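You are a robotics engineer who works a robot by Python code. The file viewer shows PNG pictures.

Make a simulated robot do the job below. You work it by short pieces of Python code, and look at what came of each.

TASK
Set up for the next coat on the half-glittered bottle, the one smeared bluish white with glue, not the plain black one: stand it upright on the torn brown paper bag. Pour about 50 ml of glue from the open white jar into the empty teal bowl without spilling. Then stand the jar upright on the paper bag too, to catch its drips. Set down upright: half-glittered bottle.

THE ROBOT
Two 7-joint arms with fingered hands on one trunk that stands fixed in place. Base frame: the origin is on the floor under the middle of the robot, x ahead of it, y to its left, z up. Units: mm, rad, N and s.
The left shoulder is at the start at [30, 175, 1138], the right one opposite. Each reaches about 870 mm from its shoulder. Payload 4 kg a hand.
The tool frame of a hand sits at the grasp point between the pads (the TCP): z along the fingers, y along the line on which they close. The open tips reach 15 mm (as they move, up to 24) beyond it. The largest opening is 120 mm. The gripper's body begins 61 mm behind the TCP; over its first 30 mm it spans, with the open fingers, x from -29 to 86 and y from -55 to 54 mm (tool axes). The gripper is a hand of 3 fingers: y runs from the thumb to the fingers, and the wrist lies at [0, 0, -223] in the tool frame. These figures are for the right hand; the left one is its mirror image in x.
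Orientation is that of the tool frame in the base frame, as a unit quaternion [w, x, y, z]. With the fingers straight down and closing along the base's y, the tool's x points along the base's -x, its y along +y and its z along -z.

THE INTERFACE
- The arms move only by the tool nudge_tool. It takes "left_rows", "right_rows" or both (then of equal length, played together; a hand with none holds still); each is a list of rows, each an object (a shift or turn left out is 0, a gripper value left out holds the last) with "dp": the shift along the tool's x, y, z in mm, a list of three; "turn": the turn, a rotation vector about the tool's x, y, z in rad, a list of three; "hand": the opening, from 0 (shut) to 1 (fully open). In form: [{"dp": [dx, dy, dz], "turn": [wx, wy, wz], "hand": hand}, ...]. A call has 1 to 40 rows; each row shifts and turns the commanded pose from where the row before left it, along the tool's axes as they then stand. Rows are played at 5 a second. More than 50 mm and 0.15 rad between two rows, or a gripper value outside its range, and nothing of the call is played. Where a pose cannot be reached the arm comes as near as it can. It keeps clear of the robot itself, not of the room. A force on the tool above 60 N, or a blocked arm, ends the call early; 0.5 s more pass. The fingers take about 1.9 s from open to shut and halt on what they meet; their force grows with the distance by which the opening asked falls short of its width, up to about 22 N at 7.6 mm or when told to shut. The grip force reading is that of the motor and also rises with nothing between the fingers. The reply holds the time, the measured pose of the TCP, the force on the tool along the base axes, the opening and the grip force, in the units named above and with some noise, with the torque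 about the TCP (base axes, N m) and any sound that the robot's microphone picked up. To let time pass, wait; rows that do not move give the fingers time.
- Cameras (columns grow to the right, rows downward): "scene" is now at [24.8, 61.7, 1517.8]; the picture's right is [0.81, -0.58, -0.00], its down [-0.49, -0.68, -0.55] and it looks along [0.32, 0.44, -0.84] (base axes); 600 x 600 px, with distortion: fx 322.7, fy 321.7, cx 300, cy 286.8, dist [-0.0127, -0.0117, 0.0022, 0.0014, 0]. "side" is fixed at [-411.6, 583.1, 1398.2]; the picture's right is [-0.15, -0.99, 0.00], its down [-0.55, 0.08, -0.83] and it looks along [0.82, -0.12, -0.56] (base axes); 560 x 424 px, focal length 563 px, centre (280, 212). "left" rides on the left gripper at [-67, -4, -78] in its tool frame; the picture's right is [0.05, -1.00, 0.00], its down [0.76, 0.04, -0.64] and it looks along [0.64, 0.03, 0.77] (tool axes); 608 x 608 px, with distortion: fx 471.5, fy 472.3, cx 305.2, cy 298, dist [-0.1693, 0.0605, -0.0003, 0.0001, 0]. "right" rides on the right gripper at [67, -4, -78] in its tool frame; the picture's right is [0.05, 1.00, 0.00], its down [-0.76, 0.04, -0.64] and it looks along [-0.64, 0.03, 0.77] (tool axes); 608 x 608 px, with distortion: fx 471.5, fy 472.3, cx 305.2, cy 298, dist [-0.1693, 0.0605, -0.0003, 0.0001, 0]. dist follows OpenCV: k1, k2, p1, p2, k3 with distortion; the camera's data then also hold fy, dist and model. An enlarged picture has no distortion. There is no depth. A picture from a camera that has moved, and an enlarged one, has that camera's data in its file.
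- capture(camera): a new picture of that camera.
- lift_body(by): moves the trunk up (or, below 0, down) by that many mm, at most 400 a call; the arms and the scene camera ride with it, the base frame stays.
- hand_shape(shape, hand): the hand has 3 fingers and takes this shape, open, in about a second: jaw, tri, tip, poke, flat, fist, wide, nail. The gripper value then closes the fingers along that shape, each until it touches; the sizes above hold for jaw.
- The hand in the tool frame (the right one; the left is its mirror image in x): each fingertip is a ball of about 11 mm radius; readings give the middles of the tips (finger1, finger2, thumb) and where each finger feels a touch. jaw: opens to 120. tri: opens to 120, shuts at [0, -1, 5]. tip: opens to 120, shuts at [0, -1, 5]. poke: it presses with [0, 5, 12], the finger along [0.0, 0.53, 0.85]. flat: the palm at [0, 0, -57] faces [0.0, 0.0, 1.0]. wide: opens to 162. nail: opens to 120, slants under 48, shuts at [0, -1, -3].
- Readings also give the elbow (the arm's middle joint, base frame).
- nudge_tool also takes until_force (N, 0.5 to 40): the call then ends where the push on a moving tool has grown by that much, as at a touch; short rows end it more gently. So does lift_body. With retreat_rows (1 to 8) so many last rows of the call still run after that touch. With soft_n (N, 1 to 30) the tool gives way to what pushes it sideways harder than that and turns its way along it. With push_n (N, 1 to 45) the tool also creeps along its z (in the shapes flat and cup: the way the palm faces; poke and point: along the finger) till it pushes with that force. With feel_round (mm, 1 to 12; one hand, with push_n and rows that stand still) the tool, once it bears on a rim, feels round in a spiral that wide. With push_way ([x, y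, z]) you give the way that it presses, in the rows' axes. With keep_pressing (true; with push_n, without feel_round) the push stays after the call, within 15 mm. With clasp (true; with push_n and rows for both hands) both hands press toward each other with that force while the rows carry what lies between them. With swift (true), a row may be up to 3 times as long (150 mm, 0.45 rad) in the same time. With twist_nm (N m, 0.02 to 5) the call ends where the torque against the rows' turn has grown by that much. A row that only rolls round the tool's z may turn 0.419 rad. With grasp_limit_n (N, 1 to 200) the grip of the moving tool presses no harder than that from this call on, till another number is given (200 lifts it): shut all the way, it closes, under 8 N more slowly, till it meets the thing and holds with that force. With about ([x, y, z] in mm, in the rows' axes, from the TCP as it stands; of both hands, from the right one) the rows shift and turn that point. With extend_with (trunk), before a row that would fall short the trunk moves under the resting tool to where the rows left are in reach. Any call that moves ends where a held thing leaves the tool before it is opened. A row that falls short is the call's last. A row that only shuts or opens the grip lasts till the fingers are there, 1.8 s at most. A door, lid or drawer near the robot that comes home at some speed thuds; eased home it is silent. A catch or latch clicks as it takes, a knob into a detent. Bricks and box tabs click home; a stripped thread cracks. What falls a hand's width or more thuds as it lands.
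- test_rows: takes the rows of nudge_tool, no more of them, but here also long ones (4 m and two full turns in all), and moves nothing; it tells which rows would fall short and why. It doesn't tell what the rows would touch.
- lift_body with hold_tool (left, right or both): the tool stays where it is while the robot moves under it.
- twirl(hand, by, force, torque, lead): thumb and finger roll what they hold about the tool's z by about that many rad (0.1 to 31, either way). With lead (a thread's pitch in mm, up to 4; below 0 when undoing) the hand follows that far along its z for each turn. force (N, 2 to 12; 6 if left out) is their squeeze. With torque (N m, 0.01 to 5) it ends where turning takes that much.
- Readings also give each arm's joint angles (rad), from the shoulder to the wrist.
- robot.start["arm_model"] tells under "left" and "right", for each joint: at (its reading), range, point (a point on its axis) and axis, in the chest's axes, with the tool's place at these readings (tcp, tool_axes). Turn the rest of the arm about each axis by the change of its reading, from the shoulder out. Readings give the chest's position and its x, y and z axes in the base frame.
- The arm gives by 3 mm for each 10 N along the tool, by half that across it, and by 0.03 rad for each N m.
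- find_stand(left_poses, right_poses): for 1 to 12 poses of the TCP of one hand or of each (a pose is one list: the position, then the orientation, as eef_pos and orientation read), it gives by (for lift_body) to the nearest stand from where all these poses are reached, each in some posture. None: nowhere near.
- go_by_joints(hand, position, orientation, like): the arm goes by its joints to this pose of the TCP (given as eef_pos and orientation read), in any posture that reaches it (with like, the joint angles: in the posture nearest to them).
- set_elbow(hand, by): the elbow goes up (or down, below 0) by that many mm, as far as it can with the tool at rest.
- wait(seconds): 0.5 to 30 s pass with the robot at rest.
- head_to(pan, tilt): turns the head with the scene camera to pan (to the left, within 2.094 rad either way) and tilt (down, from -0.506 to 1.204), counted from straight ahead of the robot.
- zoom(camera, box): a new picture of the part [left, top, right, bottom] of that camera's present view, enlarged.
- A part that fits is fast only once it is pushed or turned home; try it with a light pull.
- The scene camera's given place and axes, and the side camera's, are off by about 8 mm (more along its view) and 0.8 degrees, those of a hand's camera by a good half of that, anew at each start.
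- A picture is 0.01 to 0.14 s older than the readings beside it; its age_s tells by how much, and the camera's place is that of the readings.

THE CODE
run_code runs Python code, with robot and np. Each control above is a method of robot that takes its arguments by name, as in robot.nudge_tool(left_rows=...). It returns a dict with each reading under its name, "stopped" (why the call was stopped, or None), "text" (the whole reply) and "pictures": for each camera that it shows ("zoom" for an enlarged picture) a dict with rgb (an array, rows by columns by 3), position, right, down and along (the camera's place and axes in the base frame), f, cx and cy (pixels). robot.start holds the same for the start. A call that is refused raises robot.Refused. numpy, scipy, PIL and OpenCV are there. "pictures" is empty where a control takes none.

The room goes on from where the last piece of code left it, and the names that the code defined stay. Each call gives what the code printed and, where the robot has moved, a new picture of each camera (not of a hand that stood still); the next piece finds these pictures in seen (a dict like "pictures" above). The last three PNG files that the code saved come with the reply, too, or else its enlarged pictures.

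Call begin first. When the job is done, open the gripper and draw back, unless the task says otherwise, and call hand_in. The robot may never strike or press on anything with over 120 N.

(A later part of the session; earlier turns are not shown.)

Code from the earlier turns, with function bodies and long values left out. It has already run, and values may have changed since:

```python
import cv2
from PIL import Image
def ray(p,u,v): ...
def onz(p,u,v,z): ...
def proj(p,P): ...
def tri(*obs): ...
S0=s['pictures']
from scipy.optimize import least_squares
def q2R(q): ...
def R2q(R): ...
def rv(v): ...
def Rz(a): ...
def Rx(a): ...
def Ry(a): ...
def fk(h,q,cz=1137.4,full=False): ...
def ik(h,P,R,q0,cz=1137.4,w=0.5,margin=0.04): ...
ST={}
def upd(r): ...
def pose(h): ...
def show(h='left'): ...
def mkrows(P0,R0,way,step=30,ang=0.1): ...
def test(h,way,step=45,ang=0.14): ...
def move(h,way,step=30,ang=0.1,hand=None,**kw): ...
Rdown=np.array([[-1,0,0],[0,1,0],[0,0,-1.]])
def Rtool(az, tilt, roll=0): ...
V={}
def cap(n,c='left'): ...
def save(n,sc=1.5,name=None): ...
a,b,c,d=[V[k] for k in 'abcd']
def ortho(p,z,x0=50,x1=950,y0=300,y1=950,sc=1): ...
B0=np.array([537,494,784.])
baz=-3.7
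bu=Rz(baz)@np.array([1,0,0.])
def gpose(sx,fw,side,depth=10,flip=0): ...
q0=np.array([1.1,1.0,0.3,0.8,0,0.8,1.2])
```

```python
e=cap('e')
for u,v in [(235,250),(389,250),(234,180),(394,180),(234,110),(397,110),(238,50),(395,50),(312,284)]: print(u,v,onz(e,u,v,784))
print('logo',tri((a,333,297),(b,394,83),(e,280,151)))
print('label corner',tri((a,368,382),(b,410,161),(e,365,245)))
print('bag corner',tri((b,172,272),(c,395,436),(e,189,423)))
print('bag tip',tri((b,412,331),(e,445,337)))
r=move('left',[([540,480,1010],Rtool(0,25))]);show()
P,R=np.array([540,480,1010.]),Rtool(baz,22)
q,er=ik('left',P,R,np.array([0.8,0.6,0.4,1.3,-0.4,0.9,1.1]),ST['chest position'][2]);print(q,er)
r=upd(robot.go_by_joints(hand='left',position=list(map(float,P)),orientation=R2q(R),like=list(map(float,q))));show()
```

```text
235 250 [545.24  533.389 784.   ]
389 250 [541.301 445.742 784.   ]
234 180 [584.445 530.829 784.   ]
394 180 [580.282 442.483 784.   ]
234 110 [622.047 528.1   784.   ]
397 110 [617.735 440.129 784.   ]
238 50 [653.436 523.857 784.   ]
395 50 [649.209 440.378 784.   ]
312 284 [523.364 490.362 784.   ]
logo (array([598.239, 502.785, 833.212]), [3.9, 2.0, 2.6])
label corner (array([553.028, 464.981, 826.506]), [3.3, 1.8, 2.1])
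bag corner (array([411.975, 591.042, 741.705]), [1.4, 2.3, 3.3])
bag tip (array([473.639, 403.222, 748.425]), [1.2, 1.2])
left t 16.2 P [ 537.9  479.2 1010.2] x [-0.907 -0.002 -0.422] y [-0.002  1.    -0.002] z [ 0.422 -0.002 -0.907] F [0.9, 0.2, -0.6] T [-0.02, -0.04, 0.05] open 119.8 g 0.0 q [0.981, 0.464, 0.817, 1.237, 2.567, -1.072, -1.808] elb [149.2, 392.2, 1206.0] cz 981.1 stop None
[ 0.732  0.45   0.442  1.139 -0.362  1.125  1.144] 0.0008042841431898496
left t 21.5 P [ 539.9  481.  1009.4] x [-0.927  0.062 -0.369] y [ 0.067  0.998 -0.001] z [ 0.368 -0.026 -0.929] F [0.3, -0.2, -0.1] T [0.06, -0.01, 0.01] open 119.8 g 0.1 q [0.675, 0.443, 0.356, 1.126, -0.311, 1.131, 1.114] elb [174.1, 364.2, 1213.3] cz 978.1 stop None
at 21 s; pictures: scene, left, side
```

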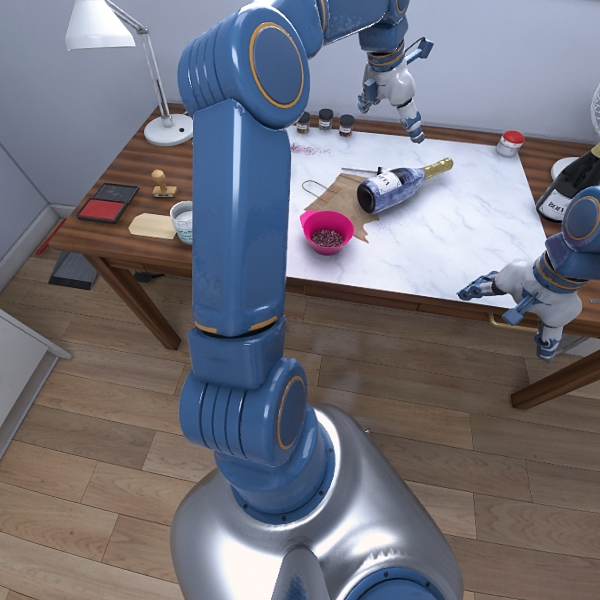

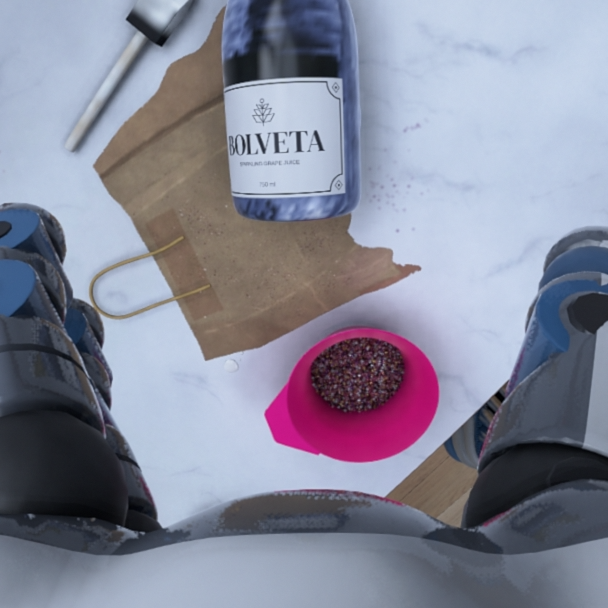

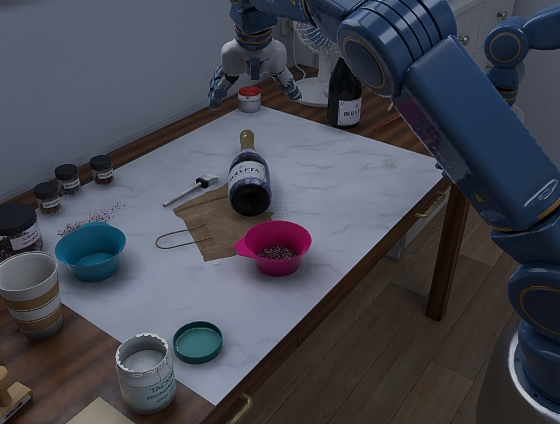

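```python
f_=cap('f')
mask=np.zeros((608,608),np.uint8);cv2.fillPoly(mask,[np.array([(0,0),(607,0),(607,220),(535,235),(495,400),(455,500),(350,480),(250,480),(170,510),(115,320),(70,200),(0,195)])],255)
sift=cv2.SIFT_create(contrastThreshold=0.015)
def feats(n):
    g=cv2.cvtColor(V[n]['rgb'],cv2.COLOR_RGB2GRAY);g=cv2.resize(g,None,fx=2,fy=2,interpolation=cv2.INTER_CUBIC)
    k,dsc=sift.detectAndCompute(g,cv2.resize(mask,None,fx=2,fy=2));return np.array([p.pt for p in k])/2-0.25-0.125,dsc
FT={}
def matches(names):
    out=[]
    for n in names:
        if n not in FT: FT[n]=feats(n)
    for i,n in enumerate(names):
        for m in names[i+1:]:
            ms=cv2.BFMatcher().knnMatch(FT[n][1],FT[m][1],k=2);cnt=0
            for x,y in ms:
                if x.distance<0.72*y.distance:
                    u=FT[n][0][x.queryIdx];v=FT[m][0][x.trainIdx]
                    P,er=tri((V[n],*u),(V[m],*v))
                    if max(er)<5 and 720<P[2]<900: out.append((n,m,u,v,P));cnt+=1
            print(n,m,cnt,end='; ')
    return out
M=matches(list('abcdef'))
def camR(p): return np.stack([p['right'],p['down'],p['along']],1)
def corr(p,x,dx=None):
    R=camR(p);q=dict(p);pos=np.array(p['position'])+R@x[:3];R2=R@rv(x[3:6])
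    if dx is not None: pos=pos+dx[:3];R2=rv(dx[3:])@R2
    q['position']=pos;q['right'],q['down'],q['along']=R2.T;return q
def calib(M,names):
    dirs=[(camR(V[n]).T@ray(V[n],*u)[1],camR(V[m]).T@ray(V[m],*v)[1]) for n,m,u,v,P in M]
    D1=np.array([x[0] for x in dirs]);D2=np.array([x[1] for x in dirs]);i1=np.array([names.index(x[0]) for x in M]);i2=np.array([names.index(x[1]) for x in M])
    def geo(x):
        cs=[corr(V[n],x[:6],x[6+6*i:12+6*i]) for i,n in enumerate(names)]
        O=np.array([c_['position'] for c_ in cs]);Rs=np.array([camR(c_) for c_ in cs])
        d1=np.einsum('nij,nj->ni',Rs[i1],D1);d2=np.einsum('nij,nj->ni',Rs[i2],D2);nn=np.cross(d1,d2);n2=(nn**2).sum(1);w=O[i2]-O[i1]
        t1=(np.cross(w,d2)*nn).sum(1)/n2
        return (w*nn).sum(1)/np.sqrt(n2),O[i1]+d1*t1[:,None]
    Pz=np.array([x[4][2] for x in M])
    flat=(abs(Pz-741)<9)
    def f(x):
        e,P=geo(x);e=e/0.4;dz=(P[flat,2]-x[-1])/1.5
        rb=lambda t:np.sign(t)*np.sqrt(np.log1p(t*t))
        return np.r_[rb(e),rb(dz),x[:3]/3,x[3:6]/0.005,(x[6:-1].reshape(-1,6)/np.array([.5,.5,.5,.002,.002,.002])).ravel()]
    x0=np.zeros(7+6*len(names));x0[-1]=741
    o=least_squares(f,x0,x_scale=np.r_[np.tile([1,1,1,.002,.002,.002],len(names)+1),1])
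    e,P=geo(o.x);print('\nmed err',np.median(abs(e)),'was',np.median(abs(geo(x0)[0])),'mount',o.x[:3],np.degrees(o.x[3:6]),'z',o.x[-1]);print(o.x[6:-1].reshape(-1,6))
    return o.x
X=calib(M,list('abcdef'))
```

```text
a b 225; a c 70; a d 0; a e 192; a f 227; b c 196; b d 0; b e 126; b f 157; c d 1; c e 52; c f 56; d e 0; d f 0; e f 283; 
med err 0.10358003020628902 was 1.8789636614835237 mount [-2.161  3.046 -5.224] [-0.404 -0.153 -0.05 ] z 749.9869395962659
[[-0.504  1.114 -0.087 -0.003  0.005 -0.001]
 [-0.055 -0.38   0.676  0.003 -0.001  0.001]
 [ 0.398  0.155 -0.779  0.    -0.     0.002]
 [ 0.071 -0.228 -0.027 -0.001 -0.    -0.001]
 [-0.825  0.407  1.4    0.    -0.001 -0.001]
 [ 0.914 -1.068 -1.183 -0.001 -0.001  0.   ]]
at 21 s; pictures: none, as the robot has not moved
```

```python
r=move('left',[([540,330,900],Rtool(0,10)),([540,320,800],Rtool(0,0))]);show();cap('g')
r=move('left',[([540,320,778],Rtool(0,0))],step=10,until_force=3);show()
r=move('left',[([540,320,750],Rtool(0,0))],step=1.5,until_force=2.5);show()
r=upd(robot.wait(seconds=1));print(r['text'])
r=move('left',[([540,320,860],Rtool(0,0))]);show()
```

```text
left t 24.2 P [542.4 319.9 799.8] x [-1.    -0.002 -0.006] y [-0.002  1.     0.004] z [ 0.006  0.004 -1.   ] F [-0.1, 0.0, 0.2] T [-0.01, -0.02, -0.01] open 119.8 g 0.0 q [0.38, 0.73, 0.236, 1.426, -0.604, 1.005, 1.696] elb [263.6, 329.6, 1159.5] cz 976.6 stop None
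left t 25.4 P [540.1 318.8 777.8] x [-1.    -0.004  0.002] y [-0.004  1.    -0.006] z [-0.002 -0.006 -1.   ] F [0.1, 0.1, 0.4] T [0.0, -0.01, 0.02] open 119.8 g 0.1 q [0.389, 0.763, 0.223, 1.431, -0.606, 0.97, 1.695] elb [266.3, 332.2, 1152.4] cz 976.6 stop None
STOPPED stopped in row 12 (left hand): the force on the tool changed by as much as was asked; the commanded pose now lies on the row's line, as far along as the tool got
left t 28.2 P [540.8 319.7 763.8] x [-1.     0.002 -0.002] y [0.002 1.    0.002] z [ 0.002  0.002 -1.   ] F [0.2, 0.3, 0.4] T [-0.01, 0.0, -0.02] open 119.9 g 0.1 q [0.387, 0.784, 0.209, 1.433, -0.618, 0.941, 1.698] elb [269.9, 332.6, 1144.3] cz 976.6 stop stopped in row 12 (left hand): the force on the tool changed by as much as was asked; the commanded pose now lies on the row's line, as far along as the tool got
time: 29.2
left_eef_pos: [539.2, 320.3, 764.6]
left_orientation: [0.001, 0.001, 1.0, 0.001]
left_contact_force: [-0.1, -0.4, 1.9]
left_mean force: [-0.01, 0.23, 0.68]
left_wrist_torque: [0.06, -0.01, -0.01]
left_opening: 119.9
left_gripper_force: 0.0
left_shape: jaw
left_fingertips: [[-14.0, 71.8, 4.6], [14.6, 71.0, 4.9], [-0.4, -71.8, 3.0]]
left_touch: [[-14.9, 71.4, 14.7], [14.4, 70.4, 14.7], -]
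left_joint angles: [0.387, 0.782, 0.209, 1.436, -0.618, 0.939, 1.698]
left_elbow: [274.3, 334.2, 1146.0]
right_eef_pos: [443.0, 72.7, 893.3]
right_orientation: [0.001, 0.0, 1.0, 0.0]
right_contact_force: [0.1, -0.4, -0.2]
right_mean force: [0.0, 0.12, -0.17]
right_wrist_torque: [-0.02, 0.02, 0.03]
right_opening: 119.7
right_gripper_force: 0.1
right_shape: jaw
right_fingertips: [[14.8, 70.4, 5.2], [-15.2, 69.7, 5.0], [-0.7, -72.3, 3.2]]
right_joint angles: [-0.525, 0.724, 0.105, 1.592, -0.405, 1.073, -0.721]
right_elbow: [241.4, -132.4, 1234.4]
trunk travel left (down, up): [-40.0, 500.0]
chest position: [0.9, 0.9, 976.6]
chest axes: [[1.0, 0.0, -0.0004], [0.0, 1.0, 0.0], [0.0004, 0.0, 1.0]]
head pan, tilt: [0.946, 0.991]
left t 30.5 P [542.8 321.4 860.9] x [-1.     0.002 -0.004] y [0.002 1.    0.   ] z [ 0.004 -0.    -1.   ] F [-1.0, 0.1, 0.6] T [0.0, 0.01, -0.02] open 119.9 g 0.0 q [0.34, 0.649, 0.234, 1.367, -0.539, 1.138, 1.642] elb [246.5, 325.9, 1184.4] cz 976.6 stop None
at 30 s; pictures: scene, left, side
```

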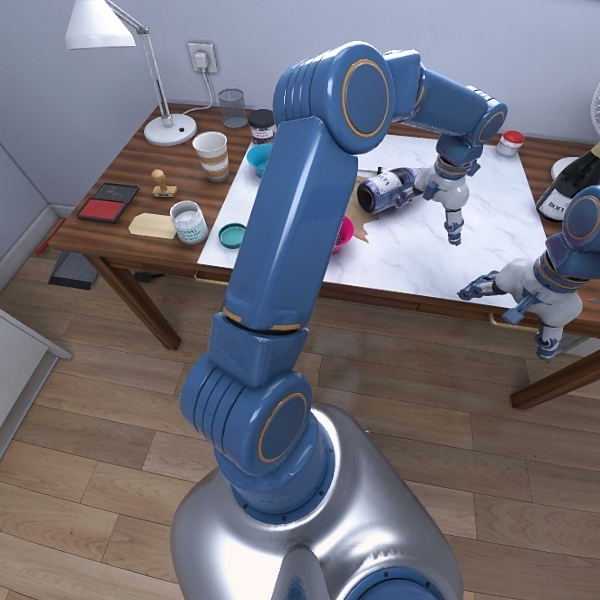

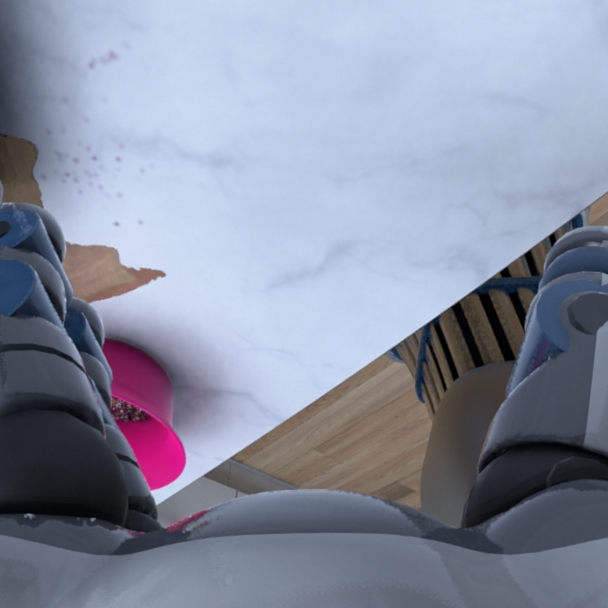

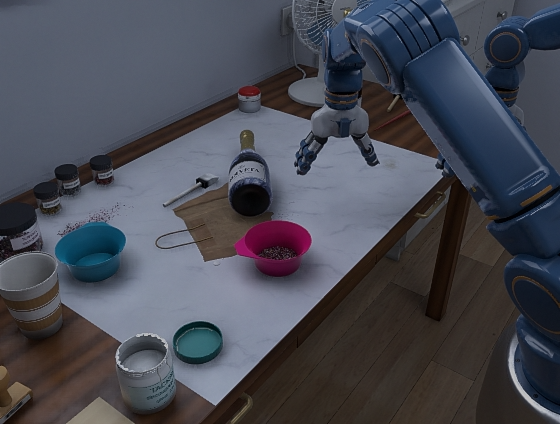

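```python
TZ=750
def C(n):
    names=list('abcdef')
    return corr(V[n],X[:6],X[6+6*names.index(n):12+6*names.index(n)] if n in names else None)
for n,pts in [('a',[(270,376),(379,417),(312,272),(420,305),(383,183),(426,197),(418,104),(454,112),(437,93)]),('e',[(235,250),(389,250),(234,180),(394,180),(234,110),(397,110),(238,50),(395,50)])]:
    for u,v in pts: print(n,u,v,onz(C(n),u,v,793))
print('logo',tri((C('a'),333,297),(C('b'),394,83),(C('e'),280,151)))
Image.fromarray(ortho(C('f'),751,300,750,350,750,2)).save('o1.png')
Image.fromarray(ortho(C('a'),793,450,900,350,700,2)).save('o2.png')
```

```text
a 270 376 [535.623 534.108 793.   ]
a 379 417 [532.054 451.039 793.   ]
a 312 272 [621.884 530.707 793.   ]
a 420 305 [621.228 444.468 793.   ]
a 383 183 [716.302 499.406 793.   ]
a 426 197 [714.197 461.919 793.   ]
a 418 104 [809.269 490.583 793.   ]
a 454 112 [810.694 457.138 793.   ]
a 437 93 [828.103 476.62  793.   ]
e 235 250 [541.652 536.597 793.   ]
e 389 250 [537.761 449.425 793.   ]
e 234 180 [580.666 534.    793.   ]
e 394 180 [576.513 446.214 793.   ]
e 234 110 [618.018 531.242 793.   ]
e 397 110 [613.683 443.906 793.   ]
e 238 50 [649.149 526.991 793.   ]
e 395 50 [644.873 444.175 793.   ]
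logo (array([593.596, 504.847, 832.046]), [0.6, 0.4, 0.4])
at 30 s; pictures: o1.png, o2.png
```

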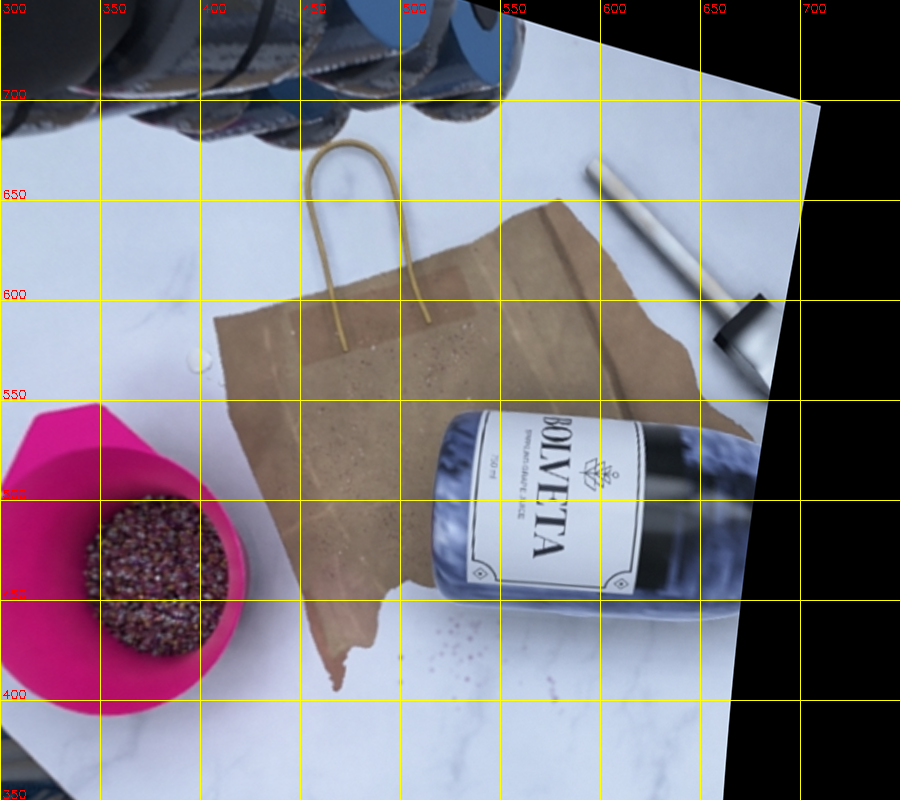

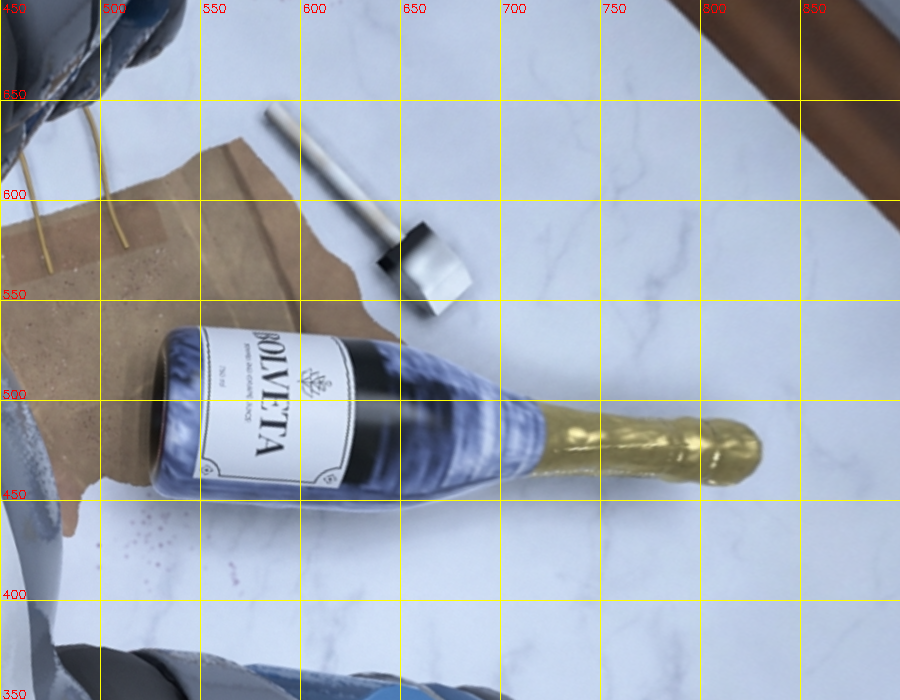

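```python
B0=np.array([527,493.5,793.]);baz=-3.6;bu=Rz(baz)@np.array([1,0,0.])
Pg,Rg=gpose(102,13,4,depth=8)
way=[([560,340,900],Rtool(0,5)),([590,470,905],Rg),(Pg-Rg[:,2]*75,Rg)]
print(test('left',way+[(Pg,Rg)]))
r=move('left',way,hand=0.92);show();cap('h')
```

```text
every row is in reach
left fingertips at the last pose, as now bent (base frame): [[647.0, 556.0, 787.0], [618.0, 558.0, 780.0], [624.0, 415.0, 776.0]]
left t 32.8 P [608.8 483.1 856.2] x [-0.974  0.076 -0.214] y [0.063 0.996 0.067] z [ 0.219  0.052 -0.974] F [0.5, 0.5, 0.8] T [0.01, 0.01, 0.01] open 111.5 g 0.0 q [0.539, 0.871, 0.264, 0.826, -0.525, 1.126, 1.206] elb [270.6, 364.8, 1106.9] cz 977.9 stop None
at 33 s; pictures: scene, left, side
```

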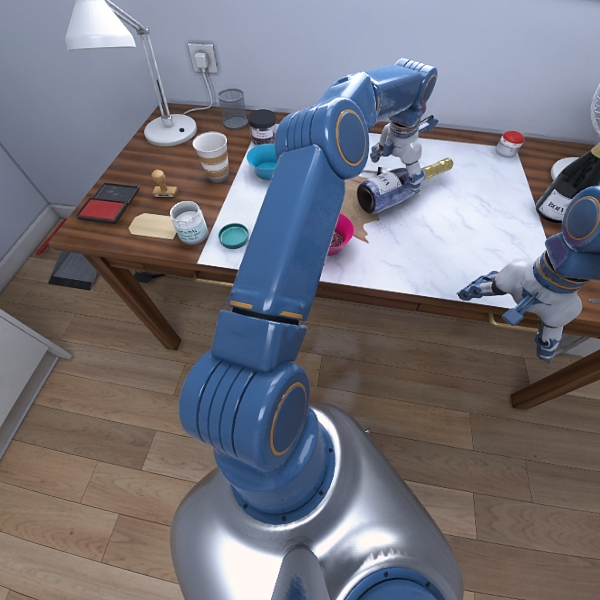

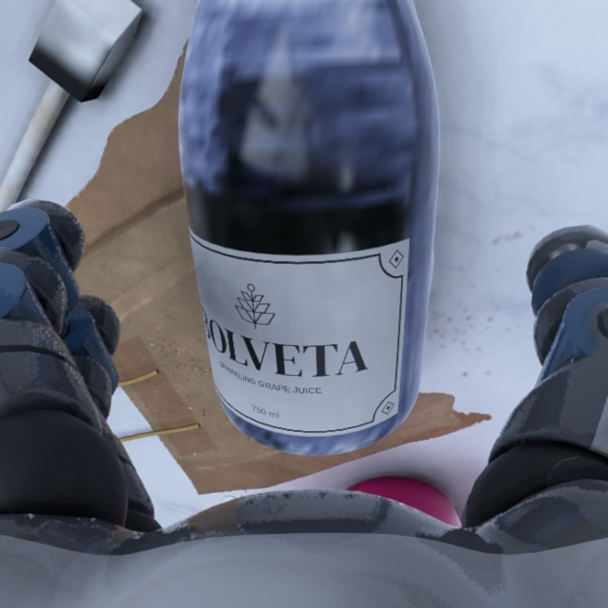

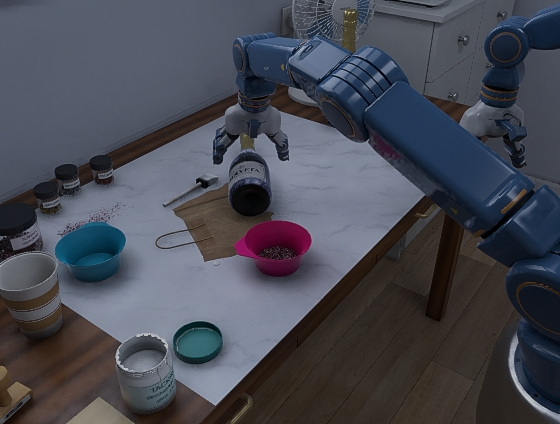

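```python
r=move('left',[(Pg,Rg)],step=5,until_force=3);show();print(Pg)
r=upd(robot.wait(seconds=1.5));print(r['left_mean force'],r['left_wrist_torque'],r.get('left_touch'),r['left_fingertips'])
```

```text
left t 36.2 P [634.5 487.2 786.3] x [-0.971  0.077 -0.226] y [0.062 0.996 0.07 ] z [ 0.23   0.053 -0.972] F [0.7, -0.4, 1.2] T [-0.01, 0.02, -0.02] open 111.5 g 0.0 q [0.538, 1.059, 0.243, 0.665, -0.524, 1.073, 1.171] elb [299.6, 361.9, 1051.5] cz 977.9 stop None
[630.629 487.525 785.224]
[0.05, 0.17, 0.01] [-0.02, -0.03, -0.02] None [[-14.5, 66.1, 5.3], [14.5, 66.1, 5.5], [0.0, -67.0, 3.6]]
at 38 s; pictures: scene, left, side
```

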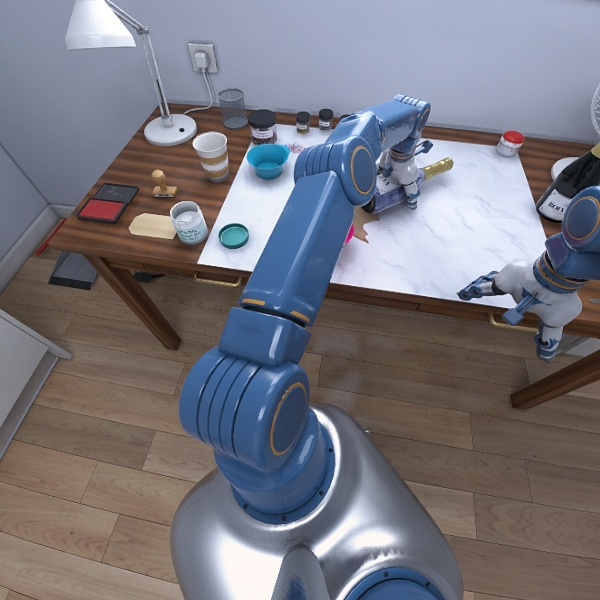

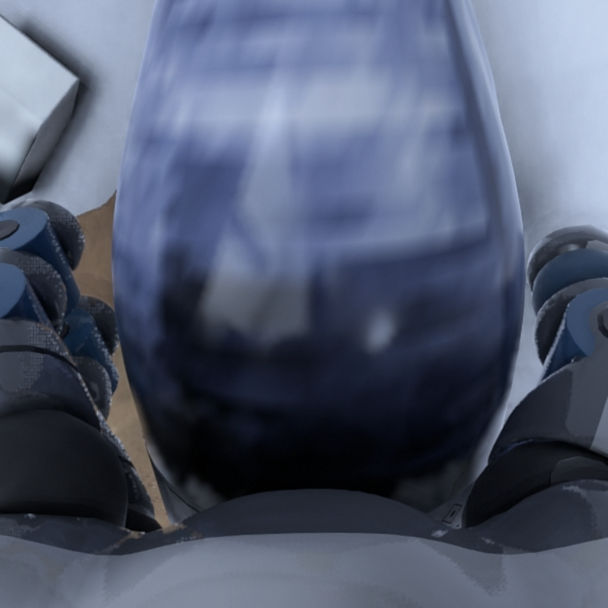

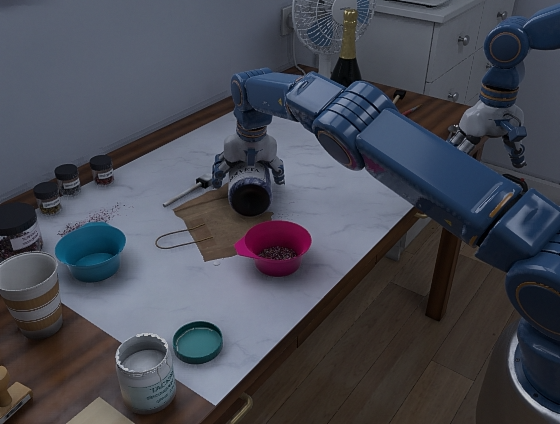

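```python
def grip(h,v,n=3,**kw):
    return upd(robot.nudge_tool(**{h+'_rows':[{'hand':v}]+[{}]*n},**kw))
def info(r,h='left'): print({k[len(h)+1:]:r.get(k) for k in [h+x for x in('_mean force','_wrist_torque','_touch','_fingertips','_opening','_gripper_force')]},[l for l in r['text'].split('\n') if 'sound' in l or 'heard' in l])
r=grip('left',0.7);info(r)
r=grip('left',0.0);info(r);show()
P,R=pose('left')
r=move('left',[(P+[0,0,16],R)],step=3);show()
r=upd(robot.wait(seconds=1.5));info(r)
```

```text
{'mean force': [0.04, -0.6, -0.51], 'wrist_torque': [0.02, 0.0, 0.01], 'touch': None, 'fingertips': [[-16.1, 52.9, 4.7], [15.2, 52.1, 4.8], [-0.6, -55.6, 2.7]], 'opening': 83.5, 'gripper_force': 0.1} []
{'mean force': [0.68, -0.75, -0.22], 'wrist_torque': [0.14, -0.01, 0.07], 'touch': [[-14.4, 41.1, 3.1], [15.3, 42.4, 1.8], [0.3, -42.3, 0.4]], 'fingertips': [[-14.3, 49.0, 5.6], [15.1, 49.0, 5.0], [0.0, -50.2, 2.9]], 'opening': 76.0, 'gripper_force': 22.1} []
left t 41.6 P [633.1 486.7 784. ] x [-0.972  0.075 -0.224] y [0.06  0.996 0.071] z [ 0.229  0.056 -0.972] F [2.3, -2.3, -3.0] T [0.14, -0.01, 0.07] open 76.0 g 22.1 q [0.538, 1.054, 0.241, 0.675, -0.524, 1.066, 1.176] elb [297.3, 360.5, 1052.0] cz 980.5 stop None
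left t 43.3 P [633.6 486.8 803.3] x [-0.971  0.075 -0.228] y [0.06  0.996 0.069] z [ 0.232  0.054 -0.971] F [-0.8, -0.6, -10.1] T [0.05, -0.07, -0.02] open 77.1 g 22.2 q [0.529, 1.031, 0.243, 0.663, -0.517, 1.1, 1.169] elb [296.0, 361.7, 1063.0] cz 980.6 stop None
{'mean force': [0.36, -0.22, -11.4], 'wrist_torque': [-0.01, -0.03, 0.08], 'touch': [[-14.1, 39.5, 4.0], [16.6, 42.9, 4.0], [0.7, -41.8, 2.1]], 'fingertips': [[-15.8, 47.2, 3.6], [16.3, 50.4, 4.9], [0.0, -50.2, 2.9]], 'opening': 76.2, 'gripper_force': 22.4} []
at 45 s; pictures: scene, left, side
```

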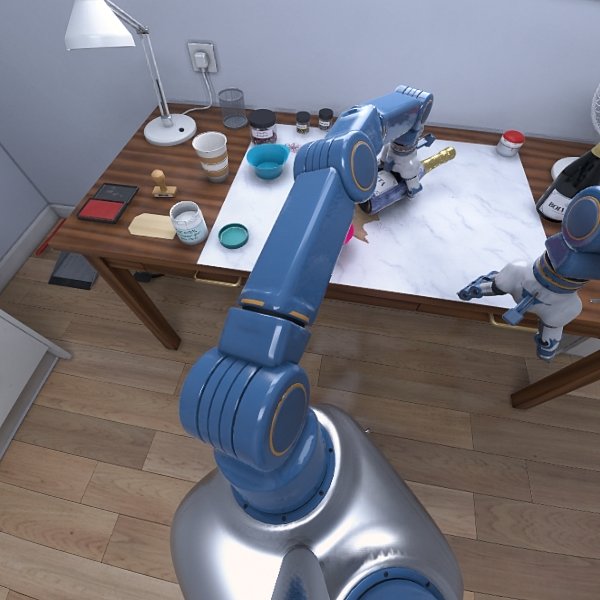

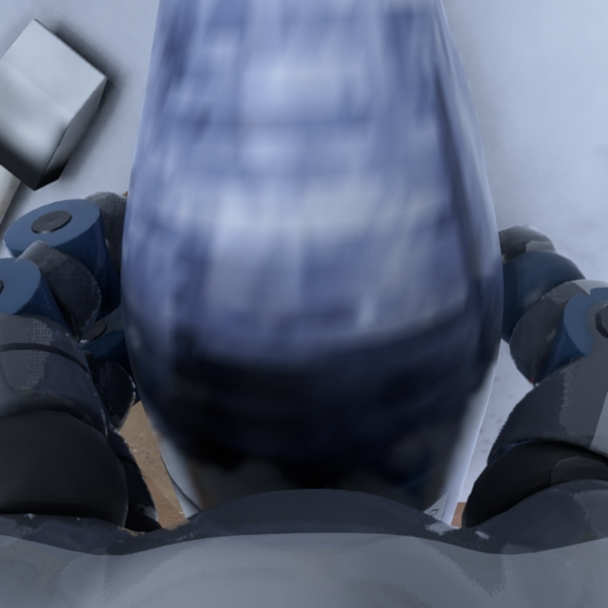

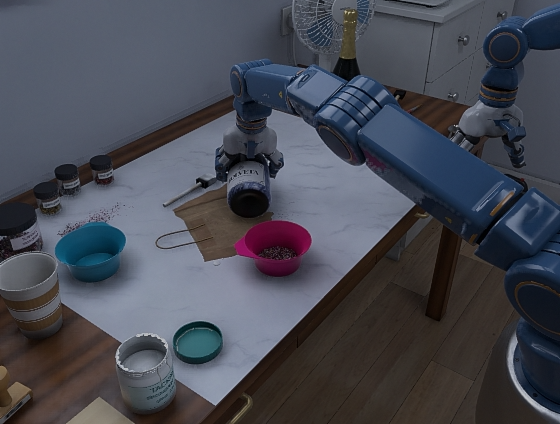

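```python
r=robot.zoom(camera='side',box=[130,110,330,290]); z1b=r['pictures']['zoom']
r=robot.zoom(camera='scene',box=[330,110,480,260]); z3b=r['pictures']['zoom']
r=upd(robot.wait(seconds=2));info(r)
print(proj(z3b,[[829,474.5,793],[829,474.5,823],[825,474.5,853],[527,493.5,750],[527,493.5,793]]))
```

```text
{'mean force': [0.07, -0.62, -11.57], 'wrist_torque': [-0.03, -0.03, 0.02], 'touch': [[-14.2, 38.2, 3.9], [16.0, 43.7, 4.1], [0.8, -41.8, 2.6]], 'fingertips': [[-16.8, 46.7, 4.9], [16.3, 50.4, 4.9], [0.0, -50.2, 2.9]], 'opening': 76.5, 'gripper_force': 22.4} []
[[453.727 201.722]
 [469.801 164.114]
 [482.943 126.324]
 [112.158 403.924]
 [122.035 354.74 ]]
at 47 s; pictures: scene, side, 046_zoom.png, 047_zoom.png
```

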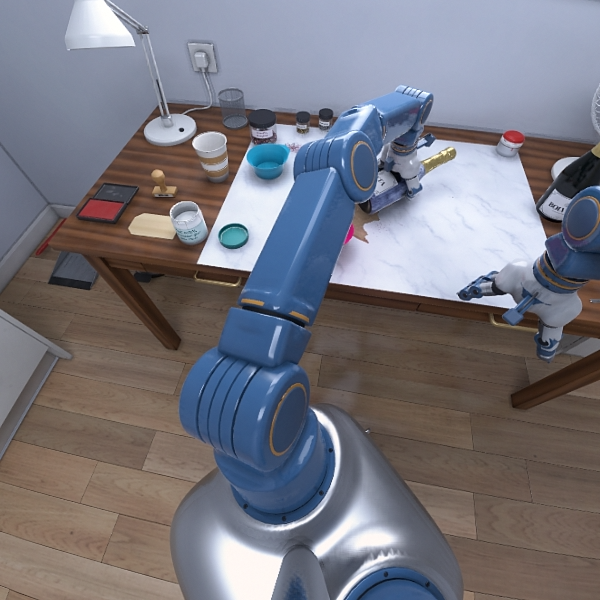

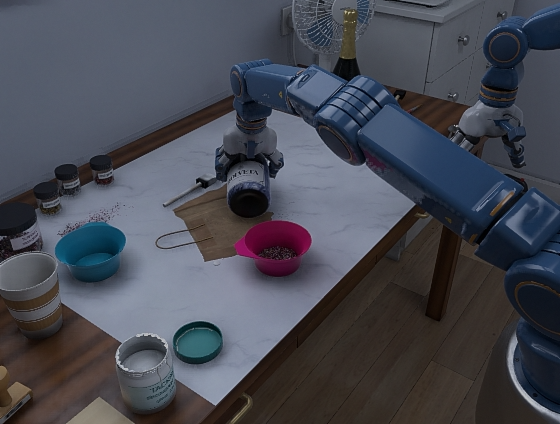

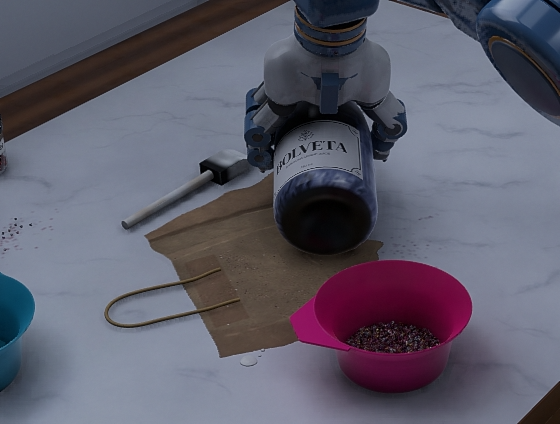

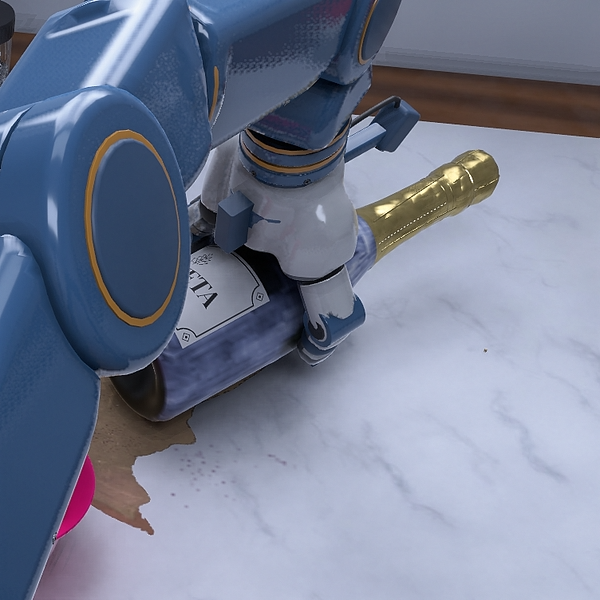

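```python
def rel(h,dp,w=(0,0,0),**kw):
    P,R=pose(h);return move(h,[(P+np.array(dp),rv(np.radians(w))@R)],**kw)
r=rel('left',[-7,0.4,12],step=3);show()
r=upd(robot.wait(seconds=1.5));info(r)
r=robot.zoom(camera='side',box=[130,110,330,290]); z1b=r['pictures']['zoom']
r=robot.zoom(camera='scene',box=[330,110,480,260]); z3b=r['pictures']['zoom']
```

```text
left t 48.9 P [625.7 488.7 814.5] x [-0.97   0.073 -0.232] y [0.058 0.996 0.069] z [ 0.236  0.054 -0.97 ] F [-0.8, 0.4, -13.2] T [0.0, -0.21, -0.02] open 76.4 g 21.6 q [0.541, 0.967, 0.241, 0.757, -0.511, 1.07, 1.185] elb [284.6, 364.7, 1078.3] cz 978.3 stop None
{'mean force': [0.21, -0.07, -13.2], 'wrist_torque': [-0.01, -0.22, -0.06], 'touch': [[-13.7, 39.2, 2.3], [15.5, 42.5, 4.4], [0.9, -42.2, 2.1]], 'fingertips': [[-14.5, 46.6, 3.9], [15.9, 50.8, 4.5], [0.0, -50.2, 2.9]], 'opening': 76.4, 'gripper_force': 21.7} []
at 50 s; pictures: scene, left, side, 052_zoom.png, 053_zoom.png
```

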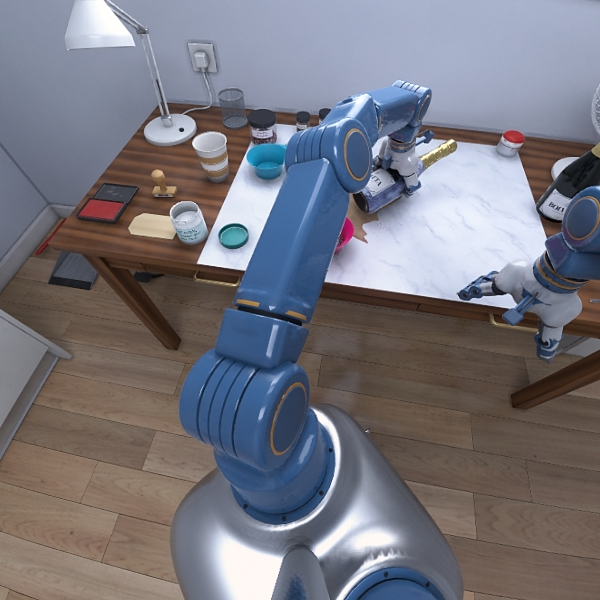

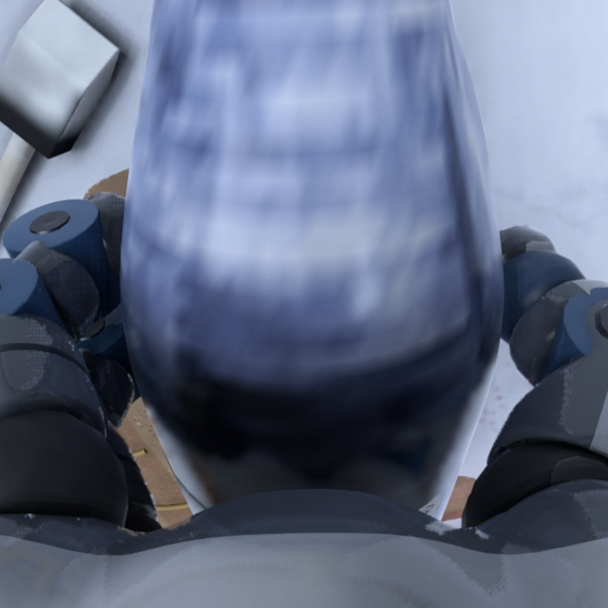

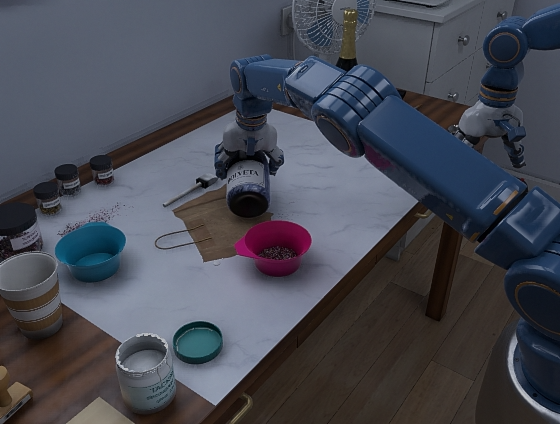

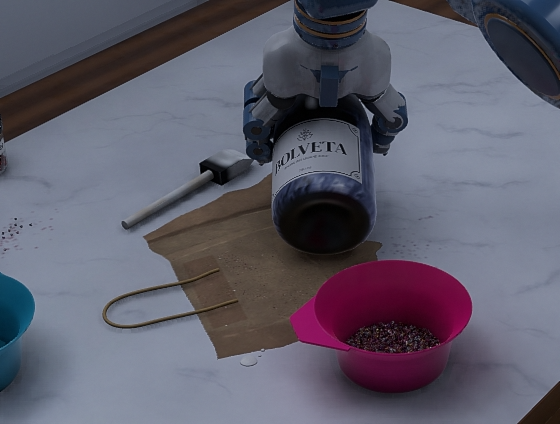

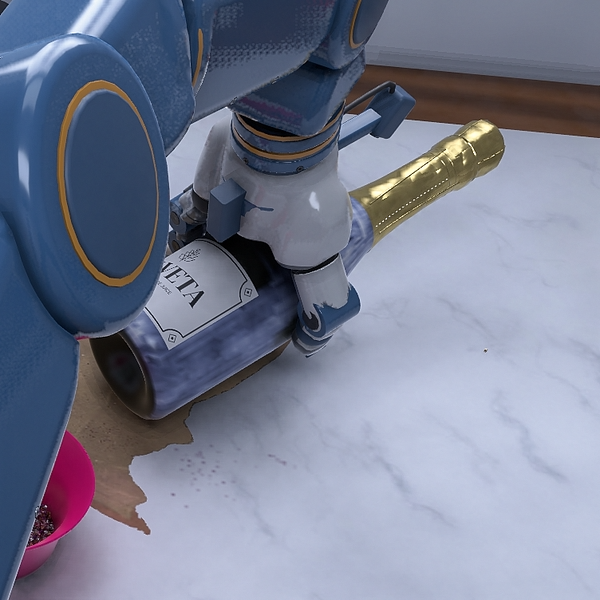

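```python
P,R=pose('left')
Rb=Rz(baz)@Ry(-11)   # bottle frame: x along axis
Hb=P-2*R[:,2]-106*Rb[:,0]
print('base centre',Hb,'low',Hb[2]-41*np.cos(np.radians(11)))
Rrel=Rb.T@R;Prel=Rb.T@(P-Hb)
def btool(x,y,clear,el,az):
    Rb=Rz(az)@Ry(-el);H=np.array([x,y,TZ+1+clear+41*np.cos(np.radians(el))])
    return H+Rb@Prel,Rb@Rrel
w1=[btool(522,494,14,14,-3.6),btool(530,500,16,30,3),btool(545,510,18,45,14)]
w2=[btool(560,525,20,60,27),btool(572,540,20,75,40),btool(580,552,22,90,50)]
for p_,r_ in w1+w2: print(p_,r_[:,2],p_-223*r_[:,2])
print(test('left',w1+w2))
r=move('left',w1,step=6,ang=0.035);show()
r=upd(robot.wait(seconds=1));info(r)
```

```text
base centre [521.481 494.726 795.915] low 755.6679942311662
[625.221 487.643 828.512] [ 0.287  0.051 -0.957] [ 561.33   476.371 1041.866]
[622.735 504.997 853.824] [ 0.531  0.096 -0.842] [ 504.274  483.507 1041.531]
[619.12  528.621 871.596] [ 0.697  0.244 -0.674] [ 463.746  474.154 1021.999]
[608.738 549.987 882.376] [ 0.757  0.463 -0.461] [439.891 446.827 985.224]
[594.42  558.992 883.567] [ 0.702  0.678 -0.217] [437.865 407.704 931.851]
[581.177 553.615 879.086] [0.588 0.808 0.043] [449.994 373.536 869.516]
every row is in reach
left fingertips at the last pose, as now bent (base frame): [[545.0, 584.0, 895.0], [544.0, 587.0, 865.0], [623.0, 526.0, 879.0]]
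left t 55.2 P [617.6 529.  872.9] x [-0.662 -0.156 -0.733] y [-0.28   0.959  0.049] z [ 0.695  0.238 -0.678] F [0.6, -0.6, -13.6] T [0.05, -0.16, 0.01] open 76.4 g 22.3 q [0.611, 0.6, 0.094, 1.447, -0.541, 0.131, 1.62] elb [209.2, 378.5, 1175.7] cz 977.0 stop None
{'mean force': [-0.19, -0.12, -13.41], 'wrist_torque': [0.07, -0.16, -0.01], 'touch': [[-12.7, 39.2, 2.8], [16.1, 43.1, 2.7], [0.8, -41.6, 2.7]], 'fingertips': [[-15.3, 46.7, 4.2], [15.5, 50.0, 4.3], [-0.9, -50.9, 3.2]], 'opening': 76.4, 'gripper_force': 22.3} []
at 56 s; pictures: scene, left, side
```

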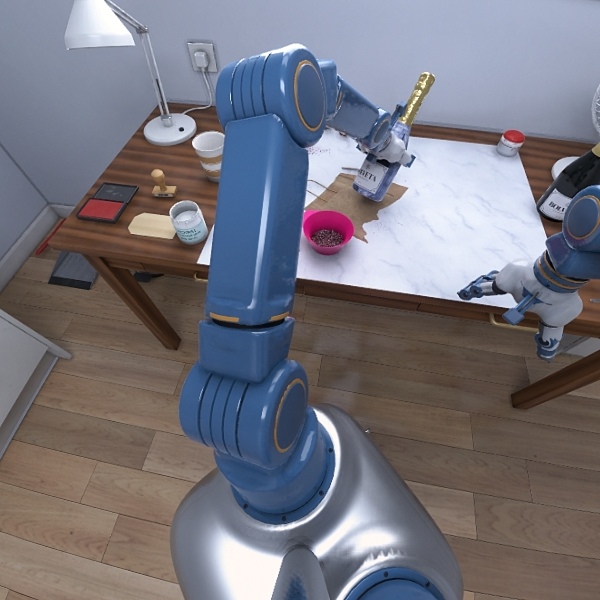

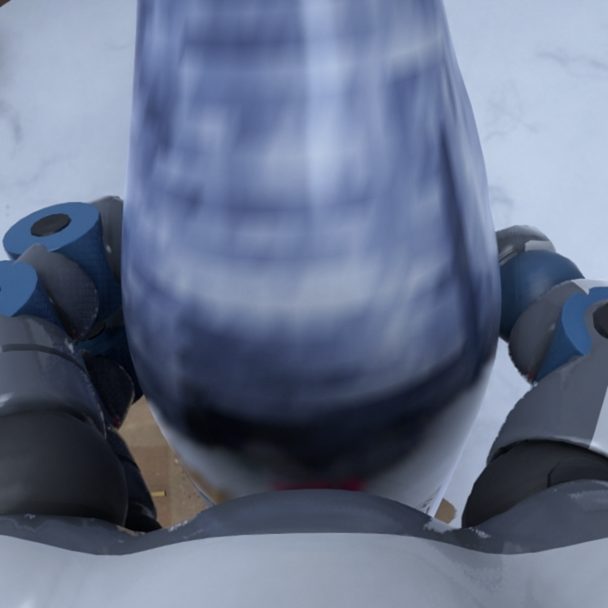

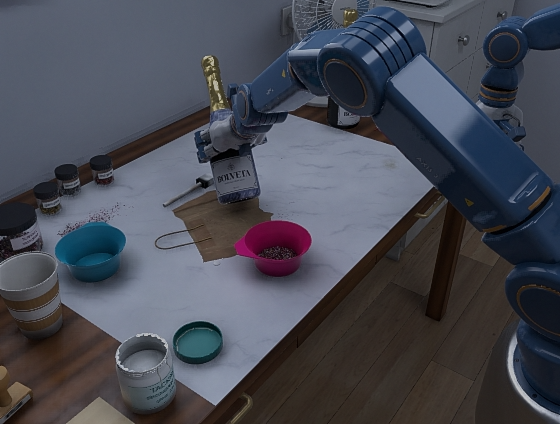

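```python
w2=[btool(560,525,20,60,27),btool(574,542,22,80,43)]
r=move('left',w2,step=6,ang=0.035);show()
r=upd(robot.wait(seconds=1));info(r)
# right hand: camera on top needs roll 180 for the right hand; here the camera sits under/behind, so pitch it
Rr=Rz(62)@Ry(-30)@Rdown
print(Rr@np.array([-0.64,0.03,0.77]))
print(test('right',[([560,100,930],Rr)]))
```

```text
left t 61.2 P [590.1 553.9 883.2] x [-0.1   -0.081 -0.992] y [-0.734  0.679  0.019] z [ 0.672  0.73  -0.127] F [-0.2, 0.4, -13.7] T [0.04, -0.07, 0.03] open 75.1 g 22.5 q [-0.066, 0.897, -0.819, 1.747, 0.431, -0.866, 1.625] elb [308.2, 250.5, 1153.3] cz 977.5 stop None
{'mean force': [0.05, 0.03, -13.62], 'wrist_torque': [0.07, -0.06, 0.02], 'touch': [[-12.6, 39.4, 3.2], [16.2, 42.8, 4.4], [0.6, -41.7, 1.6]], 'fingertips': [[-14.8, 46.1, 4.5], [16.3, 49.1, 3.8], [-0.9, -50.9, 3.2]], 'opening': 75.1, 'gripper_force': 21.6} []
[ 0.414  0.843 -0.347]
every row is in reach
right fingertips at the last pose, as now bent (base frame): [[492.0, 122.0, 919.0], [504.0, 145.0, 934.0], [623.0, 66.0, 929.0]]
at 62 s; pictures: scene, left, side
```

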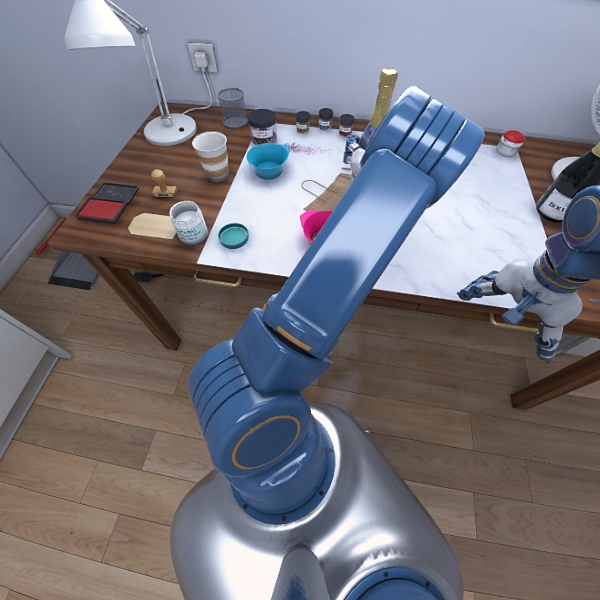

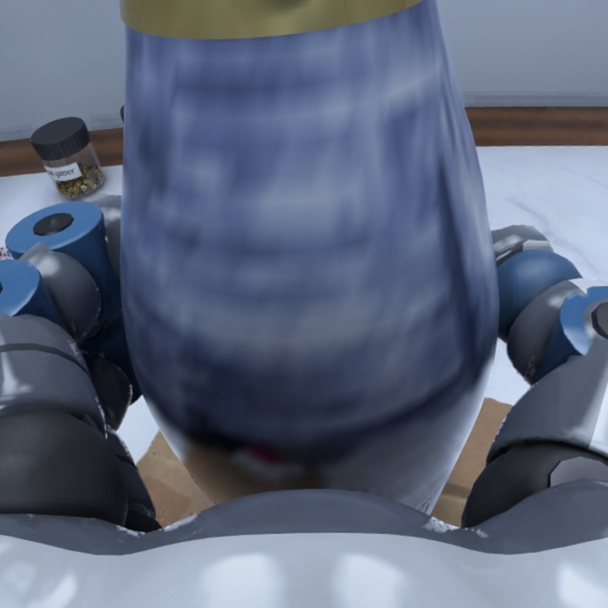

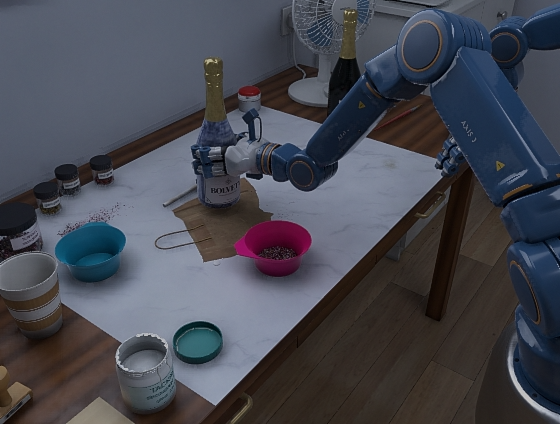

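```python
print('black bottle',onz(S0['side'],344,120,750))
Rr=Rz(88)@Ry(-38)@Rdown
way=[([570,130,940],Rr)]
print(test('right',way))
r=move('right',way);show('right')
rr=cap('r1','right')
r=robot.zoom(camera='side',box=[130,45,330,225]); zs=r['pictures']['zoom']
```

```text
black bottle [955.777 203.342 750.   ]
every row is in reach
right fingertips at the last pose, as now bent (base frame): [[499.0, 123.0, 928.0], [499.0, 146.0, 947.0], [641.0, 128.0, 939.0]]
right t 66.6 P [568.3 128.7 941.5] x [-0.032 -0.787 -0.617] y [-0.999  0.038  0.003] z [ 0.021  0.616 -0.787] F [0.0, 0.8, 0.5] T [0.05, -0.02, -0.01] open 119.7 g 0.2 q [0.016, 1.009, 0.766, 1.168, -0.417, 0.995, -2.492] elb [325.8, -208.7, 1130.0] cz 977.4 stop None
at 67 s; pictures: scene, right, side, 066_zoom.png
```

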